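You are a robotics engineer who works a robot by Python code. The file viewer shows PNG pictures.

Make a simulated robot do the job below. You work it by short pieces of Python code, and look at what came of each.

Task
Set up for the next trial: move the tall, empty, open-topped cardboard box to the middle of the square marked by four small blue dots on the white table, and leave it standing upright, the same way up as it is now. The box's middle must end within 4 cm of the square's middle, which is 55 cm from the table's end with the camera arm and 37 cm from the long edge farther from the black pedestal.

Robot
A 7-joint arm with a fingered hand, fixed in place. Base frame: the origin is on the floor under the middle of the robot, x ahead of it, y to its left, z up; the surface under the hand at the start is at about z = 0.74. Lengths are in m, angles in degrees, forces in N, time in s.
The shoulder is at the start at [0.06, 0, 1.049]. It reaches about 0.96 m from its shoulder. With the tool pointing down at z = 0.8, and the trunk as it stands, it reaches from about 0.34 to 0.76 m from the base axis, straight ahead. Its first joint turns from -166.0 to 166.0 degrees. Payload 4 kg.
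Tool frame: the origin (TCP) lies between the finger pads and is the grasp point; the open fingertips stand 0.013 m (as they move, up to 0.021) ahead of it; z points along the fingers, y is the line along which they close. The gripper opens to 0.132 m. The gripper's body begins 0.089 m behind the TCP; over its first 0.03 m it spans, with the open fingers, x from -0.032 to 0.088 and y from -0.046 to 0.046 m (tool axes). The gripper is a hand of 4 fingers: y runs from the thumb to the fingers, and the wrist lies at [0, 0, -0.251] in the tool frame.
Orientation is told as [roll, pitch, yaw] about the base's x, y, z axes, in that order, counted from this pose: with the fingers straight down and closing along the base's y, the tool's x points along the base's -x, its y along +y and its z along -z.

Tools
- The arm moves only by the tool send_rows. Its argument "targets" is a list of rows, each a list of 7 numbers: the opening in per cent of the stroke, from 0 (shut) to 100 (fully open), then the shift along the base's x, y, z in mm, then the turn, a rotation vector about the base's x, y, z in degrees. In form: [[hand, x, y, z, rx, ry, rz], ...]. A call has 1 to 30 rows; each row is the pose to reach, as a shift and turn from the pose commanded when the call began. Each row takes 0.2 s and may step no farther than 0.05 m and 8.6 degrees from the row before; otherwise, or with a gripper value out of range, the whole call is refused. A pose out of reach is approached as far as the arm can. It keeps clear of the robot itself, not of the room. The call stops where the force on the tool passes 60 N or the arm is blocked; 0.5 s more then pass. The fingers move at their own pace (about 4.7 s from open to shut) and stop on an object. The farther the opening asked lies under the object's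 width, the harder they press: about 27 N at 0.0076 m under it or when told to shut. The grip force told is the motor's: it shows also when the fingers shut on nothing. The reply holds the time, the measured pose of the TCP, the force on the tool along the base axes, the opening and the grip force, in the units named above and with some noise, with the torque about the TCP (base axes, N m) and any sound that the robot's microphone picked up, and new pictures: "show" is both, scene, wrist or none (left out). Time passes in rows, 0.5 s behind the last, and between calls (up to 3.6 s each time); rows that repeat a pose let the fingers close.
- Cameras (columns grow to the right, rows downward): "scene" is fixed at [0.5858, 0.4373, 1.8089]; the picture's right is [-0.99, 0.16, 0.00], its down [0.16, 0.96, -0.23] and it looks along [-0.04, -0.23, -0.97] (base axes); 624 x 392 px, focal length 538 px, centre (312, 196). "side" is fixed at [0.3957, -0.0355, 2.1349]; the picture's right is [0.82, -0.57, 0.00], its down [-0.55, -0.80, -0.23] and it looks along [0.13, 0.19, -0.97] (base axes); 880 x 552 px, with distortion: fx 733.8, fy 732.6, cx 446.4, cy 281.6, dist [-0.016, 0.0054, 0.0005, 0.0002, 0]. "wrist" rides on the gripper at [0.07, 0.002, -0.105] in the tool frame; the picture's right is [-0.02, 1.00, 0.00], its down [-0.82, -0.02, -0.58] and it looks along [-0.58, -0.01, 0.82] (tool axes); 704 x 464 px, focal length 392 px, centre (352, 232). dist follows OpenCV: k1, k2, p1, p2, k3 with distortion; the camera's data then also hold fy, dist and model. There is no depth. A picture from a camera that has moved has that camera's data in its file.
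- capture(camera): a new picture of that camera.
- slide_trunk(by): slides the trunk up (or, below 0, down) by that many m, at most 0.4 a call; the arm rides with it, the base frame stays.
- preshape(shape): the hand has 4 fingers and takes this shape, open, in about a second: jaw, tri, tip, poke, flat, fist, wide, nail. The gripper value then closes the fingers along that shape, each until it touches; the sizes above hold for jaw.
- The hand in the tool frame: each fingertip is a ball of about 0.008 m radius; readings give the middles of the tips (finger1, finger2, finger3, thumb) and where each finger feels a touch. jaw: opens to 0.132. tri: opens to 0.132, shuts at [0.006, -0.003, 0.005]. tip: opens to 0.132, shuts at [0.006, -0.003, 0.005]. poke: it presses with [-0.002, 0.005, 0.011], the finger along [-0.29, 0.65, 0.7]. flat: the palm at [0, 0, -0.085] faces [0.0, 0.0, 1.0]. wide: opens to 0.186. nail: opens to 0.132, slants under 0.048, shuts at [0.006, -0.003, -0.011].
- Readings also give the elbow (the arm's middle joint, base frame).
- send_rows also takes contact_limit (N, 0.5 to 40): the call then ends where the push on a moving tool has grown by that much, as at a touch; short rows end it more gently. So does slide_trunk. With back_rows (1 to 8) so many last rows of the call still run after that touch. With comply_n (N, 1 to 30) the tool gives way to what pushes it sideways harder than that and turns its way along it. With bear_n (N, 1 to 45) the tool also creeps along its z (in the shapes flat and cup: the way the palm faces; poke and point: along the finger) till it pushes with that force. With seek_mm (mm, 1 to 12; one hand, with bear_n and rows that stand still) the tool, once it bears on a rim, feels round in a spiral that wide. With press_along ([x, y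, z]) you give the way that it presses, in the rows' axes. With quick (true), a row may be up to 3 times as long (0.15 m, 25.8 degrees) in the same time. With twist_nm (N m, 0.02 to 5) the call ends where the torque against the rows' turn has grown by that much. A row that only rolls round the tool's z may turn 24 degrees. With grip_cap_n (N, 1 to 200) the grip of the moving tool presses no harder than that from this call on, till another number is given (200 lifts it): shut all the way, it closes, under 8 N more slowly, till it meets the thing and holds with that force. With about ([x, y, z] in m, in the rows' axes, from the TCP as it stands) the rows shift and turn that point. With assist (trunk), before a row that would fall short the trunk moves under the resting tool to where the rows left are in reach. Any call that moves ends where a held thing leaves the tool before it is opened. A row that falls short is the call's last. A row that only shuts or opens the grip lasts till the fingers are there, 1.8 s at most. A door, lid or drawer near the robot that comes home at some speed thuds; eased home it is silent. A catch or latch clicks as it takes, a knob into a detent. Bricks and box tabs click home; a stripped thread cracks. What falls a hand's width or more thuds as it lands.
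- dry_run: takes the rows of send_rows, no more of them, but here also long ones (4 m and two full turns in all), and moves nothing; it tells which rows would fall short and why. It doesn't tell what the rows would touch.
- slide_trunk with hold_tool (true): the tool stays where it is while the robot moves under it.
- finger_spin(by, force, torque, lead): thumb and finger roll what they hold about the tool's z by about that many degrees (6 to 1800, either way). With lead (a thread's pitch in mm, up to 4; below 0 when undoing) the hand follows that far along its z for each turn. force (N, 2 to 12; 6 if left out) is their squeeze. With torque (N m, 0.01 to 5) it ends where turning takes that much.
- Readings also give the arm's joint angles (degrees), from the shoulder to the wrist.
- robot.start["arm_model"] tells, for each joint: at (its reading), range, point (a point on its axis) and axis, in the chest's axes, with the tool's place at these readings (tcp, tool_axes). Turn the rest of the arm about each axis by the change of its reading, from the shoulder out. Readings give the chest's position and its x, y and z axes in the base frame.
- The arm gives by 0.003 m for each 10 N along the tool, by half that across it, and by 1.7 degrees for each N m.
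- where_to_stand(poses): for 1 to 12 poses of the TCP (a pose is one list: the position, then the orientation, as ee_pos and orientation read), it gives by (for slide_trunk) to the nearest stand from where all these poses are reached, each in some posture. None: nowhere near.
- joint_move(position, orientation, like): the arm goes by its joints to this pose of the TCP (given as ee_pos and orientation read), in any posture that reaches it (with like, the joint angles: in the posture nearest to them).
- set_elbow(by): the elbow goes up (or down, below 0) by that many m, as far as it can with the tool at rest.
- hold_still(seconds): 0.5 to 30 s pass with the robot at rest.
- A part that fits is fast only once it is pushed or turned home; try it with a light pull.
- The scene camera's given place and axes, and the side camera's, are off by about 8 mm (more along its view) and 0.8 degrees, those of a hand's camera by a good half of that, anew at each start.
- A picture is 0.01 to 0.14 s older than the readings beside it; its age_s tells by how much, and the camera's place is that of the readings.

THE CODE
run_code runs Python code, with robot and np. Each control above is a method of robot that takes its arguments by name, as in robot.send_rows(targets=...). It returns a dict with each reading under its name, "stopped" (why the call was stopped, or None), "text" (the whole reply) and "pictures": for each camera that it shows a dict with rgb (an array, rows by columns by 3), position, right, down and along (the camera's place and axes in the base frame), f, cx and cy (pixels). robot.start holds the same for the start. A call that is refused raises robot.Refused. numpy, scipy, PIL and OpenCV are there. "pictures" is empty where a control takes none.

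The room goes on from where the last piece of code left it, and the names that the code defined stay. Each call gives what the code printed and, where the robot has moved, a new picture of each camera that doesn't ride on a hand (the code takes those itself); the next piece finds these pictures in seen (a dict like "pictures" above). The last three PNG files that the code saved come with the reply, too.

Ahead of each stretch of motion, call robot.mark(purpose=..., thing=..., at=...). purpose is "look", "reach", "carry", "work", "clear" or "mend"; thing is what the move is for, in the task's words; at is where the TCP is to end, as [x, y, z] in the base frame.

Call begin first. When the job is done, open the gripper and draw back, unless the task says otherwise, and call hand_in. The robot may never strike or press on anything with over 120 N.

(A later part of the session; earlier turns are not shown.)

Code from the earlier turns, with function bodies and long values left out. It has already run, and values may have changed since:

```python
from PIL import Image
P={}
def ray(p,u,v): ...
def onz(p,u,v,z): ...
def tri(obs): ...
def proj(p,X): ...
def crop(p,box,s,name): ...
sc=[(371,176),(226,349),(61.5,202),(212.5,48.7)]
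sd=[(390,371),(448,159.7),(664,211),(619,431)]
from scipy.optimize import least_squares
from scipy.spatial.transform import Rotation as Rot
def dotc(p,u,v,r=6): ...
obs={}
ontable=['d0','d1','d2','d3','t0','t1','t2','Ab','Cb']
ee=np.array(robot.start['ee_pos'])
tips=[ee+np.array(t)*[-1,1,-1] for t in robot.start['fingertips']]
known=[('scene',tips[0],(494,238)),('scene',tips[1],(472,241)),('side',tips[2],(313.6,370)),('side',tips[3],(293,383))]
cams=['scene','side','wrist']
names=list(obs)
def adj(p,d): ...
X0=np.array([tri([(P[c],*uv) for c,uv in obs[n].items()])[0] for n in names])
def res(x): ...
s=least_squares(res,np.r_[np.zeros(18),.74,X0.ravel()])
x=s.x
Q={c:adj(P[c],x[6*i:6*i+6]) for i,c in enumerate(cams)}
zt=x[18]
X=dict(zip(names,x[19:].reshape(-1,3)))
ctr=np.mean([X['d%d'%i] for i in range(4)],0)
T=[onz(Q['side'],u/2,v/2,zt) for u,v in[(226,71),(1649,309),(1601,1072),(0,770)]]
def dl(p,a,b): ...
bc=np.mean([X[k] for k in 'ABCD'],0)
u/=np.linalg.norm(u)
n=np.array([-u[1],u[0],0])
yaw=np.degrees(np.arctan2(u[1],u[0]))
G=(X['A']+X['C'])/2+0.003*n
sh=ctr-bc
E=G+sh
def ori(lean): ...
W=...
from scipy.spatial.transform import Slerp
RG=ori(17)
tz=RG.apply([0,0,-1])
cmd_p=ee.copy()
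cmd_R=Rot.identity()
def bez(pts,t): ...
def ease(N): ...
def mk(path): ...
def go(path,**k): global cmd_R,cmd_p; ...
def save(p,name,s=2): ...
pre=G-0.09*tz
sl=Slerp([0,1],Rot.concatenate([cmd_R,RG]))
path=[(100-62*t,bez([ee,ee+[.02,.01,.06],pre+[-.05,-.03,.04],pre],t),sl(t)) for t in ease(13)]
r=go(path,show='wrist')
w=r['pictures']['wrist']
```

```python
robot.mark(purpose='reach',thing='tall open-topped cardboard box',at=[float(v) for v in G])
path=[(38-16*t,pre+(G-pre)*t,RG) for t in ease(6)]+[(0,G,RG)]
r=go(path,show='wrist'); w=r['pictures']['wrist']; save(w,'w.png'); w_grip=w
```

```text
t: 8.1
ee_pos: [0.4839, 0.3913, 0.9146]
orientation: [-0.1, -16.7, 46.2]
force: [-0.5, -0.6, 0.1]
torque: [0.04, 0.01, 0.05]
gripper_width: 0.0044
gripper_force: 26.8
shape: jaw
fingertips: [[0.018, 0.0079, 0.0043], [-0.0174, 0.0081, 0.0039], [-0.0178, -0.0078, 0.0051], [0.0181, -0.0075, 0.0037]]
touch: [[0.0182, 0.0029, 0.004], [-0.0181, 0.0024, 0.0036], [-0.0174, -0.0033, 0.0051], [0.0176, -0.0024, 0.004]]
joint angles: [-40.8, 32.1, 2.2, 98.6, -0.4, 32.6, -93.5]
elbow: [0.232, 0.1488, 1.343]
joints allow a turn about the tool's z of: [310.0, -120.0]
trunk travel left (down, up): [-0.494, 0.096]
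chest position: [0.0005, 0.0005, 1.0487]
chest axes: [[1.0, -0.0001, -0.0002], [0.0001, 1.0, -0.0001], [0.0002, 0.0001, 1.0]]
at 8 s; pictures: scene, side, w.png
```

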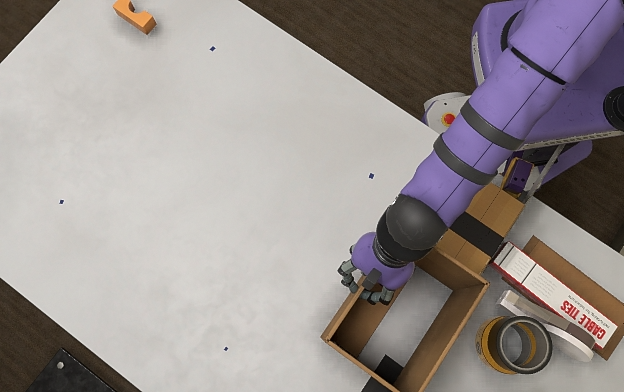

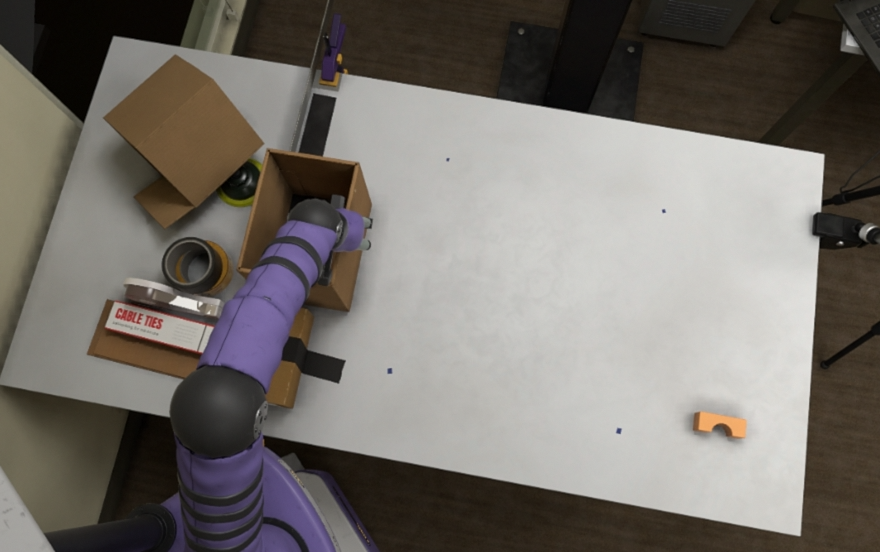

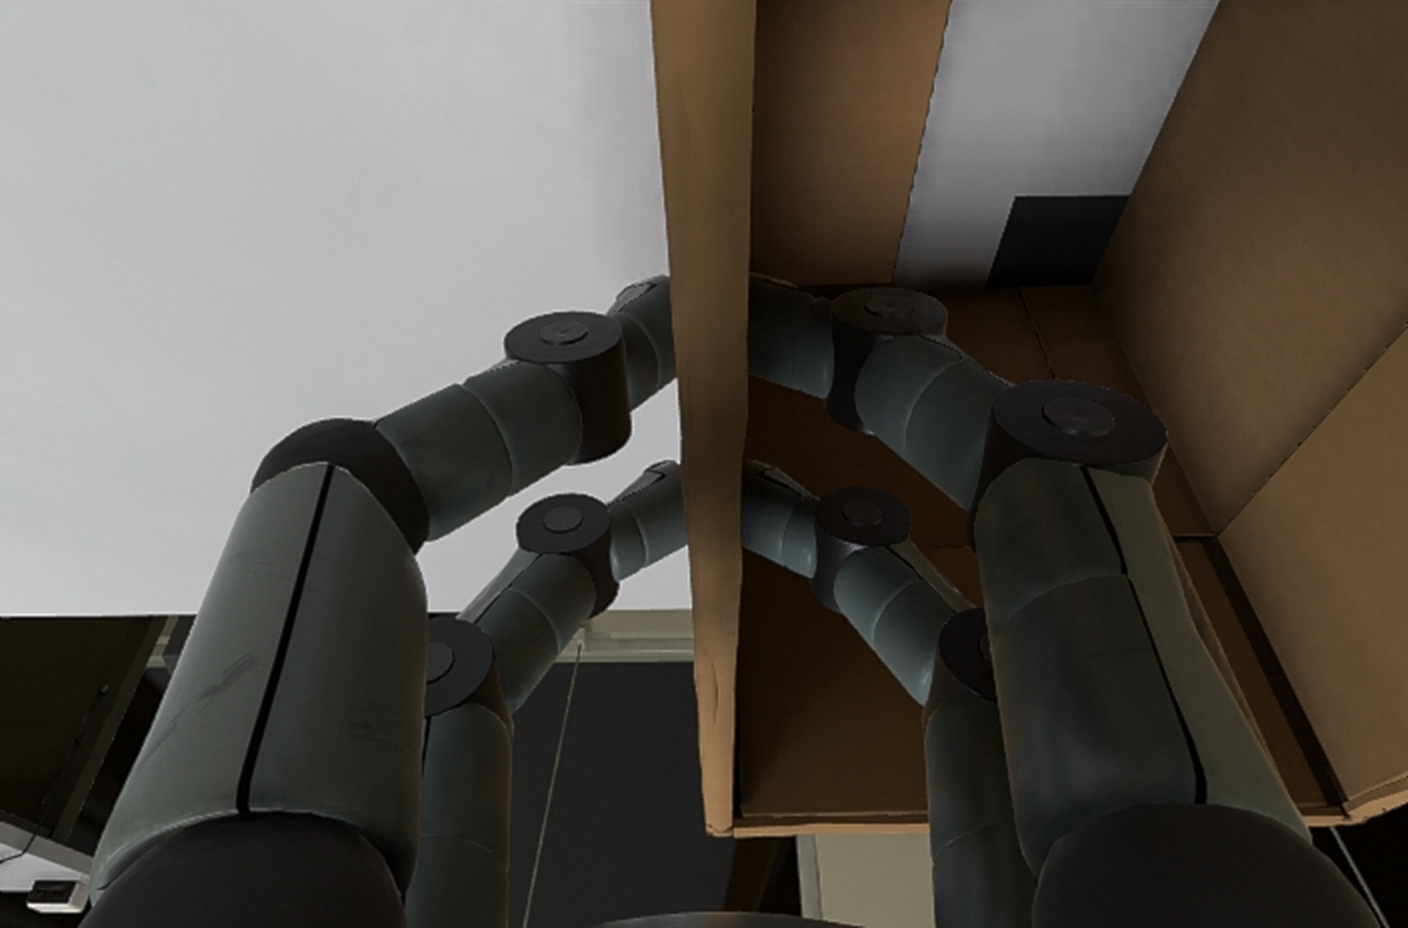

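```python
print('gap to small box',(X['A']-onz(Q['wrist'],431.5,165,.814))@u,(X['B']-onz(Q['wrist'],560,55,.814))@u)
robot.mark(purpose='carry',thing='tall open-topped cardboard box',at=[float(v) for v in E])
L=G+[0,0,.045]-.035*n+.003*u
path=[(0,bez([G,G+[0,0,.035]-.005*n,L],t),RG) for t in ease(6)]
r=go(path,show='wrist'); w=r['pictures']['wrist']; save(w,'w.png')
```

```text
gap to small box 0.019402251707066612 0.017362114318199416
t: 9.9
ee_pos: [0.5099, 0.3688, 0.9575]
orientation: [-0.3, -16.7, 46.2]
force: [0.3, 0.2, -1.1]
torque: [-0.05, -0.05, 0.0]
gripper_width: 0.0049
gripper_force: 26.9
shape: jaw
fingertips: [[0.018, 0.0079, 0.0043], [-0.0181, 0.0084, 0.0046], [-0.0175, -0.0076, 0.0042], [0.0178, -0.0075, 0.004]]
touch: [[0.0172, 0.004, 0.004], [-0.0187, 0.0039, 0.0041], [-0.0184, -0.0029, 0.0055], [0.0184, -0.0031, 0.0039]]
joint angles: [-36.0, 29.5, 3.5, 94.4, 0.3, 39.5, -97.6]
elbow: [0.2325, 0.1269, 1.35]
joints allow a turn about the tool's z of: [310.0, -120.0]
trunk travel left (down, up): [-0.494, 0.096]
chest position: [0.0005, 0.0004, 1.0487]
chest axes: [[1.0, -0.0001, -0.0002], [0.0001, 1.0, -0.0001], [0.0002, 0.0001, 1.0]]
at 10 s; pictures: scene, side, w.png
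```

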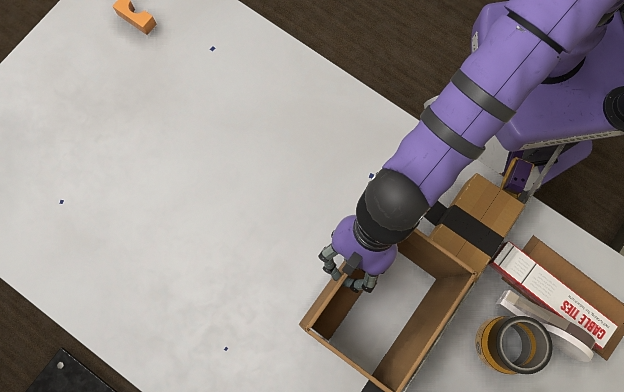

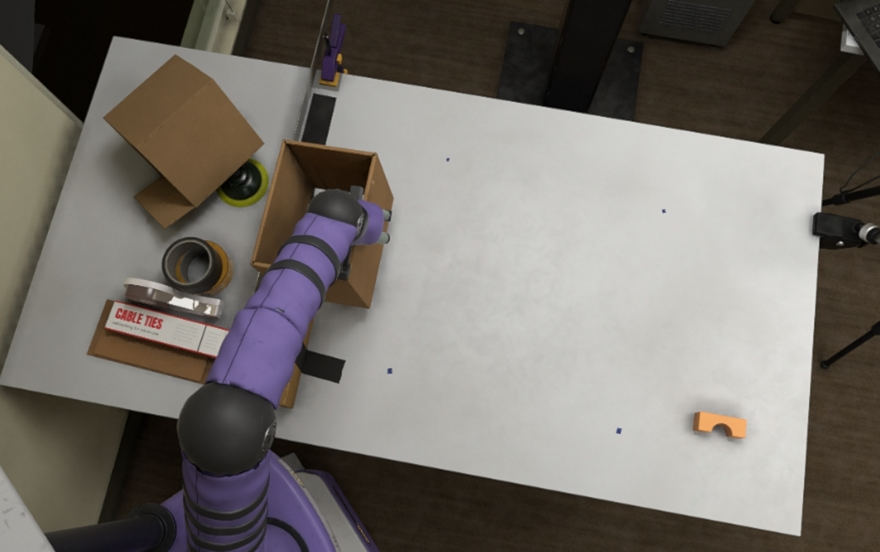

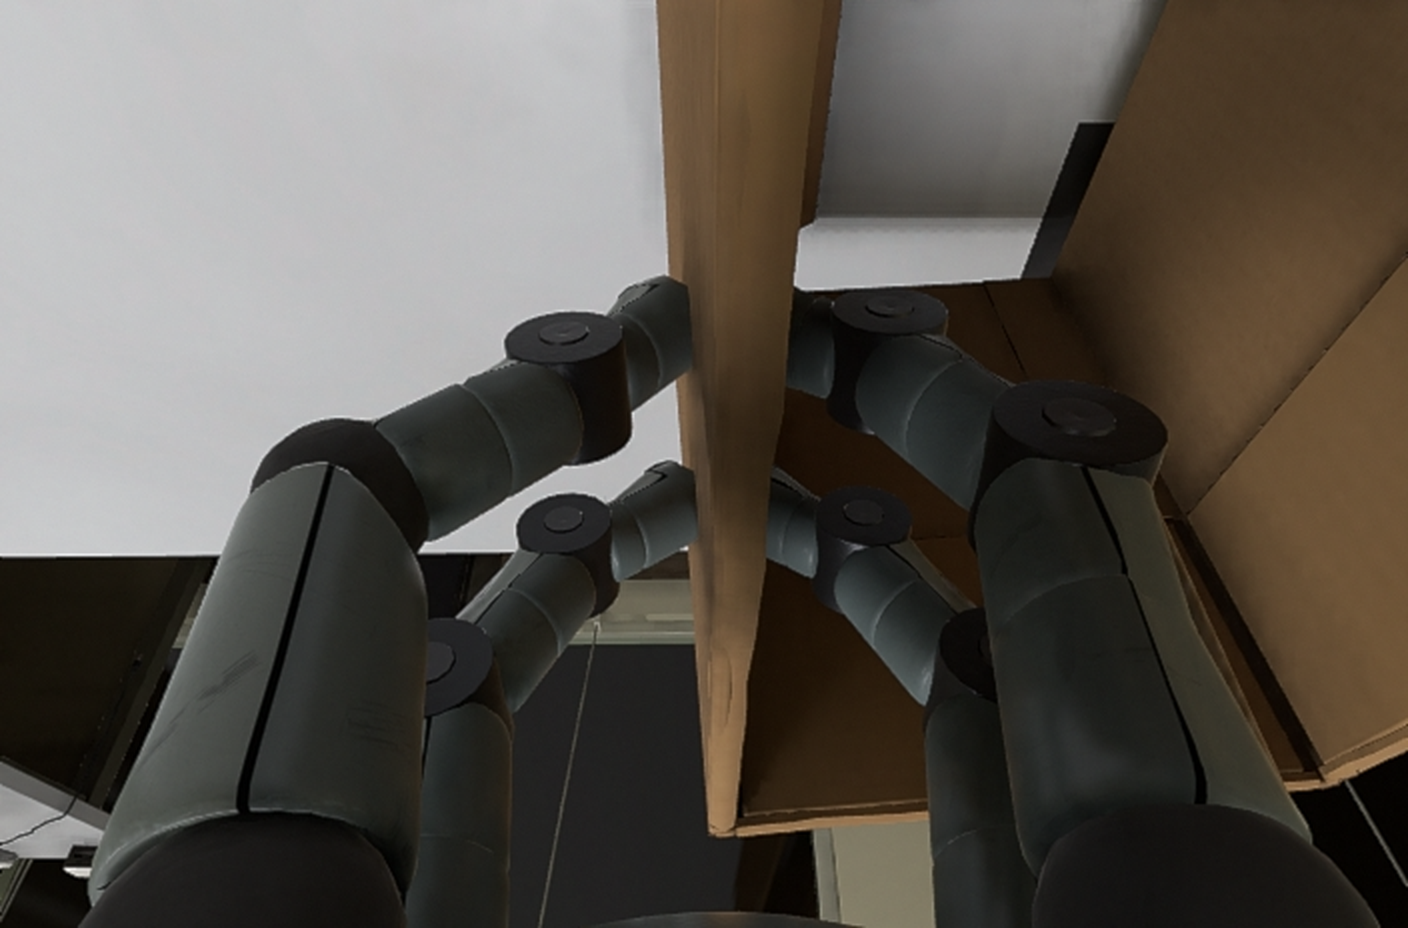

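```python
w_l=w
g0=np.array([0.4839,0.3913,0.9146]); g1=np.array(r['ee_pos'])
pts0=[onz(w_grip,1345/2,822/2,.95),onz(w_grip,1092/2,286/2,zt),onz(w_grip,708/2,835/2,.95)]
uv1=[(1322,785),(1052,278),(712,835)]
def f(a): return np.concatenate([proj(w_l,g1+[0,0,a[3]]+Rot.from_rotvec(a[0]*u+a[1]*n+[0,0,a[2]],degrees=True).apply(p-g0))*2-q for p,q in zip(pts0,uv1)])
s=least_squares(f,[0,0,0,0]); print('tilt u,n,z, slip',s.x,s.fun)
Rt=Rot.from_rotvec(s.x[0]*u+s.x[1]*n,degrees=True); print('far bottom corner',g1+Rt.apply(pts0[1]-g0))
f0=onz(w_grip,893/2,283/2,zt+.003); f1=onz(w_l,815/2,220/2,zt+.003)
print('flap tip before (u,n)',(f0-g0)@u,(f0-g0)@n,'now if on table',(f1-g1)@u,(f1-g1)@n)
crop(seen['scene'],(280,200,500,392),5,'c.png'); crop(seen['side'],(230,120,420,330),5,'a.png')
```

```text
tilt u,n,z, slip [-3.6566 -0.1628 -1.3986  0.0027] [ 0.499  -0.0287 -0.2864 -0.2007 -0.7942 -0.0823]
far bottom corner [0.4835 0.5526 0.7741]
flap tip before (u,n) 0.10735198955715773 0.07520834272386481 now if on table 0.11020878997316755 0.04686610807442838
at 10 s; pictures: c.png, a.png
```

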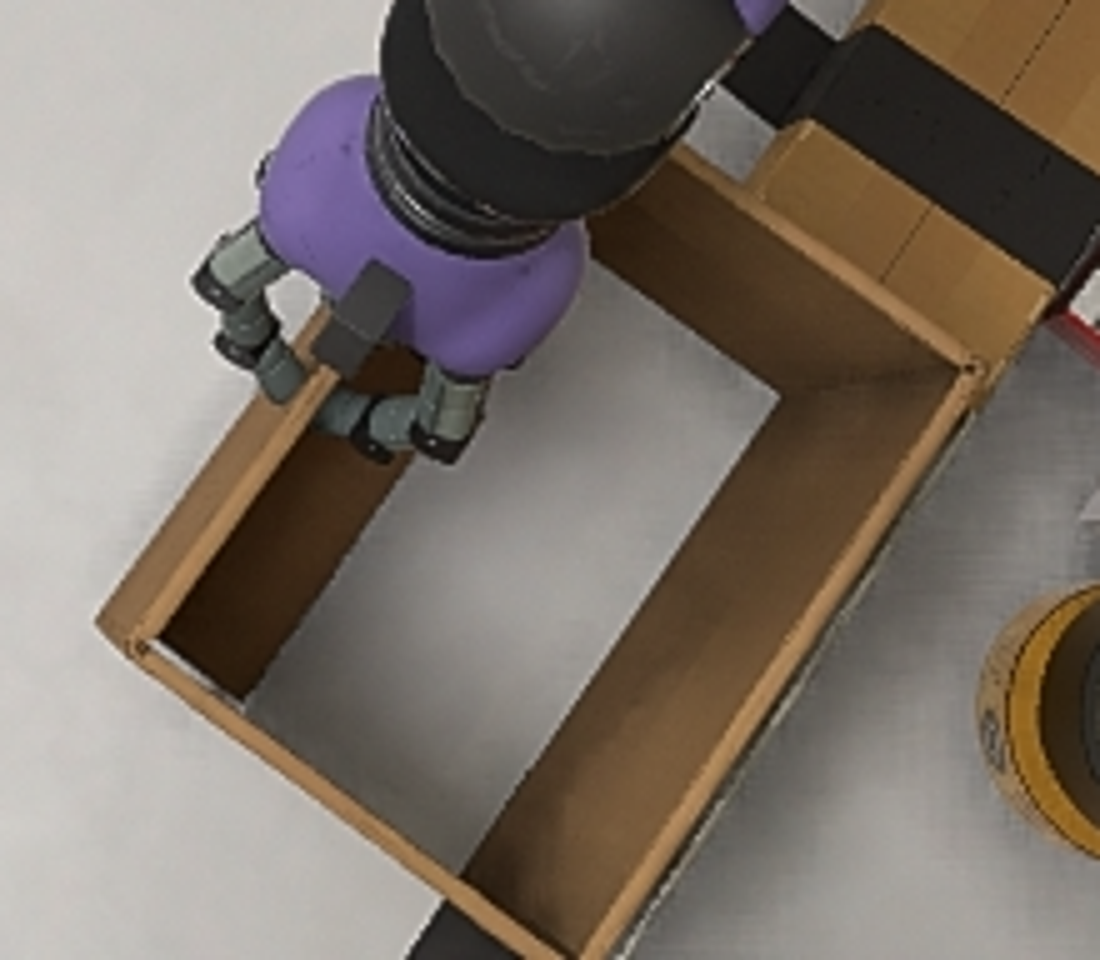

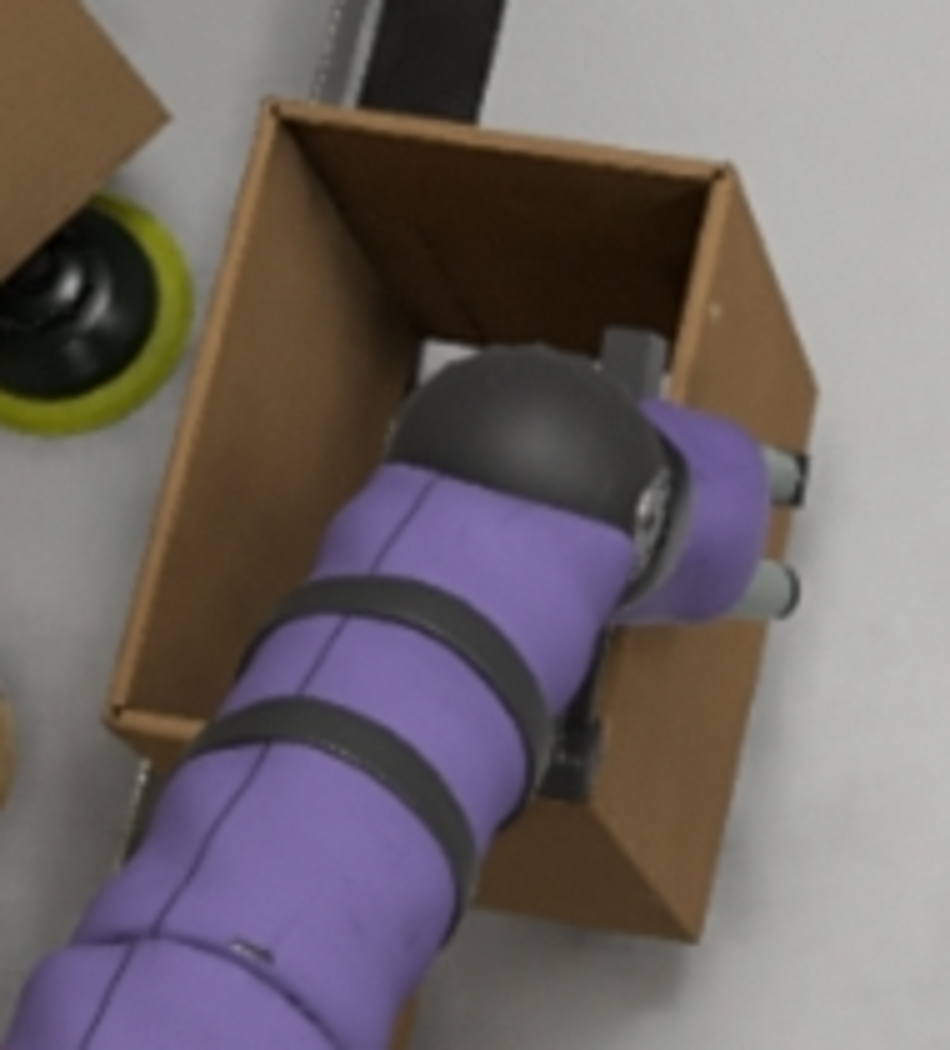

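```python
robot.mark(purpose='carry',thing='tall open-topped cardboard box',at=[float(v) for v in E])
E1=E+[0,0,.016]+.014*n
path=[(0,bez([L,L-.15*n-[0,0,.005],E1+.06*n+[0,0,.022],E1],t),RG) for t in ease(17)]
d=robot.dry_run(targets=mk(path))['text']; print(d)
assert d.startswith('every row')
r=go(path)
if r['stopped'] is None:
    E2=E+[0,0,.0005]
    r=go([(0,E1+(E2-E1)*t,RG) for t in (.25,.5,.7,.87,1)],contact_limit=4,show='wrist')
    w=r['pictures']['wrist']; save(w,'w.png')
```

```text
every row is in reach
fingertips at the last pose, as now bent (base frame): [[0.752, 0.099, 0.92], [0.776, 0.124, 0.93], [0.788, 0.113, 0.931], [0.763, 0.089, 0.92]]
t: 13.6
ee_pos: [0.7709, 0.1054, 0.9305]
orientation: [-0.2, -17.1, 46.1]
force: [-0.2, 0.4, -1.4]
torque: [-0.05, -0.04, 0.01]
gripper_width: 0.0049
gripper_force: 26.9
shape: jaw
fingertips: [[0.018, 0.0079, 0.0043], [-0.0181, 0.0084, 0.0046], [-0.0175, -0.0076, 0.0042], [0.0169, -0.0067, 0.0026]]
touch: [[0.0181, 0.004, 0.0036], [-0.0179, 0.0031, 0.0046], [-0.0188, -0.0031, 0.0057], [0.0183, -0.0032, 0.0044]]
joint angles: [-1.6, 57.1, 7.6, 47.9, 5.4, 62.3, -133.1]
elbow: [0.3873, 0.0118, 1.2201]
joints allow a turn about the tool's z of: [320.0, -50.0]
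trunk travel left (down, up): [-0.494, 0.096]
chest position: [0.0006, 0.0004, 1.0484]
chest axes: [[1.0, -0.0001, -0.0004], [0.0001, 1.0, -0.0001], [0.0004, 0.0001, 1.0]]
t: 15.1
ee_pos: [0.779, 0.0957, 0.9136]
orientation: [0.2, -17.1, 46.0]
force: [-1.0, 0.8, 0.5]
torque: [-0.01, 0.13, 0.01]
gripper_width: 0.0048
gripper_force: 27.1
shape: jaw
fingertips: [[0.018, 0.0079, 0.0043], [-0.0175, 0.0076, 0.0039], [-0.018, -0.0078, 0.0043], [0.0169, -0.0067, 0.0026]]
touch: [[0.018, 0.004, 0.0038], [-0.0179, 0.0036, 0.0038], [-0.0177, -0.003, 0.0047], [0.0176, -0.0031, 0.0039]]
joint angles: [-0.8, 60.5, 7.7, 43.7, 5.3, 63.4, -134.0]
elbow: [0.3991, 0.0087, 1.1984]
joints allow a turn about the tool's z of: [320.0, -40.0]
trunk travel left (down, up): [-0.494, 0.096]
chest position: [0.0005, 0.0004, 1.0484]
chest axes: [[1.0, -0.0001, -0.0002], [0.0001, 1.0, -0.0001], [0.0002, 0.0001, 1.0]]
at 15 s; pictures: scene, side, w.png
```

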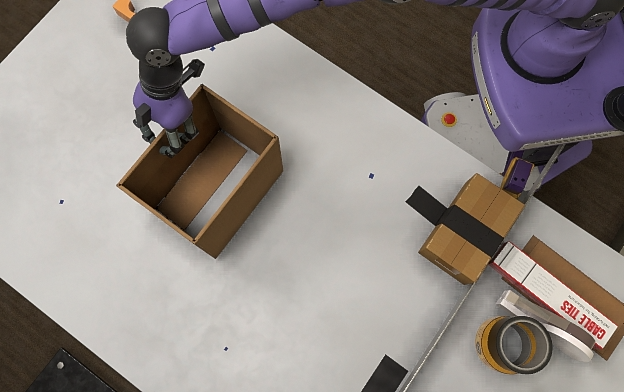

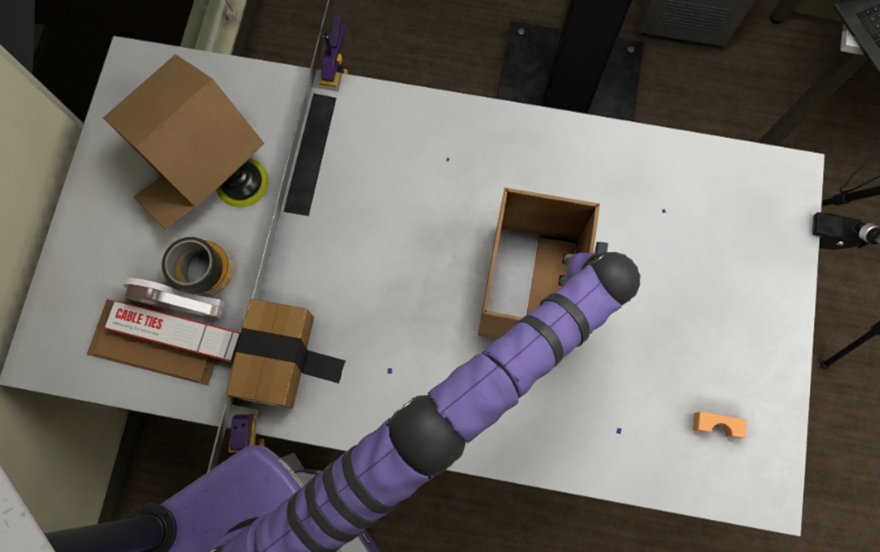

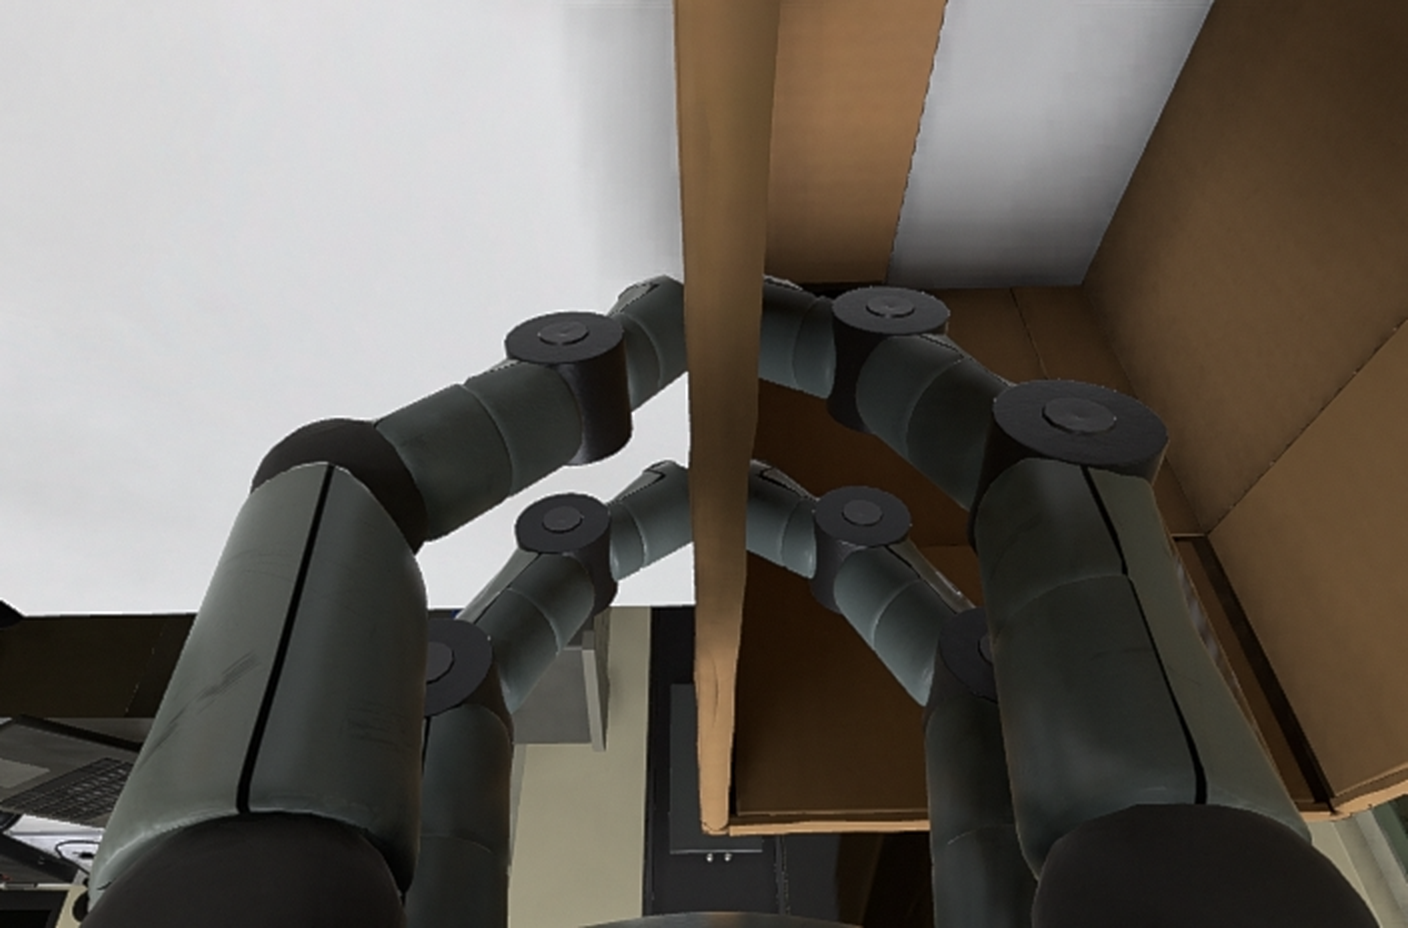

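```python
cs=[onz(Q['scene'],*uv,.95) for uv in[(202,84),(279,137),(195,242),(116,186)]]
c=np.mean(cs,0); print(c,ctr,np.linalg.norm((c-ctr)[:2]))
assert np.linalg.norm((c-ctr)[:2])<.015
p0=cmd_p.copy(); F=np.array([.67,.03,1.07])
path=[(32,p0,RG)]+[(32+68*max(0,(t-.2)/.8),bez([p0,p0-.11*tz,p0-.15*tz+[-.02,0,0],F],t),RG) for t in ease(12)]
d=robot.dry_run(targets=mk(path))['text']; print(d)
assert d.startswith('every row')
robot.mark(purpose='clear',thing='tall open-topped cardboard box',at=[float(v) for v in F])
r=go(path,show='wrist'); w=r['pictures']['wrist']; save(w,'w.png')
```

```text
[0.7217 0.1528 0.95  ] [0.7222 0.149  0.7406] 0.0038226051200821805
every row is in reach
fingertips at the last pose, as now bent (base frame): [[0.654, 0.025, 1.062], [0.678, 0.05, 1.073], [0.69, 0.039, 1.072], [0.665, 0.014, 1.063]]
t: 19.2
ee_pos: [0.6707, 0.0307, 1.0718]
orientation: [-0.1, -17.1, 46.1]
force: [-0.1, -0.1, 0.2]
torque: [-0.01, 0.02, -0.01]
gripper_width: 0.1203
gripper_force: 0.0
shape: jaw
fingertips: [[0.0176, 0.0718, 0.0047], [-0.0189, 0.0706, 0.0053], [-0.0183, -0.0715, 0.0052], [0.0176, -0.0723, 0.006]]
joint angles: [7.0, 32.3, 7.9, 69.4, 9.0, 66.9, -139.5]
elbow: [0.2895, -0.0225, 1.3402]
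joints allow a turn about the tool's z of: [340.0, -70.0]
trunk travel left (down, up): [-0.494, 0.096]
chest position: [0.0005, 0.0003, 1.0484]
chest axes: [[1.0, -0.0001, -0.0003], [0.0001, 1.0, 0.0], [0.0003, 0.0, 1.0]]
at 19 s; pictures: scene, side, w.png
```

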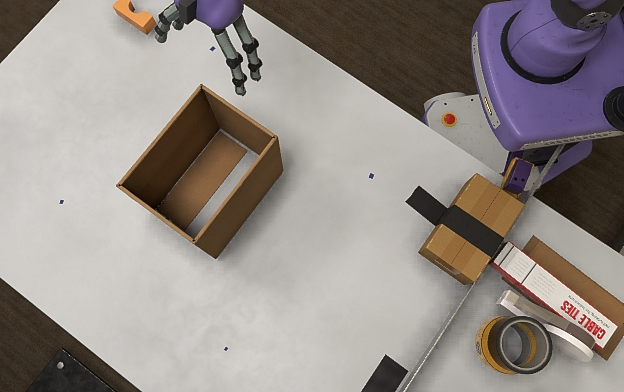

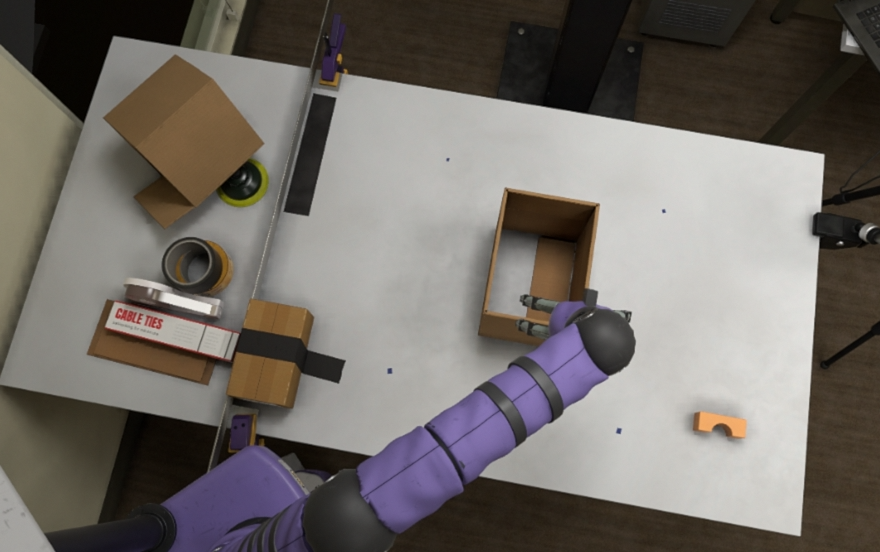

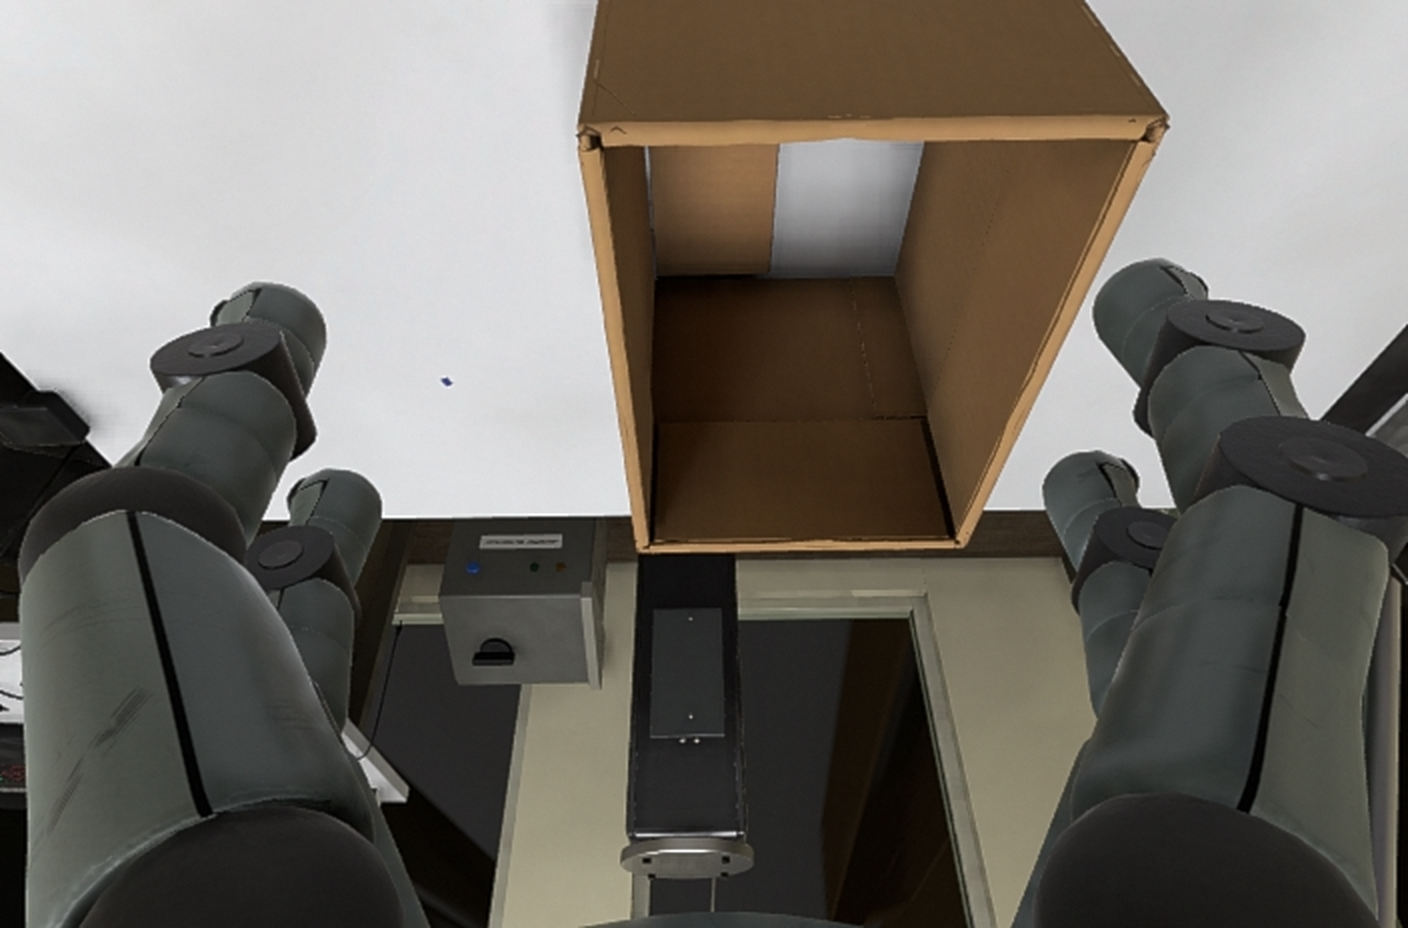

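Request:
hand_in()

```text
Handed in.
```

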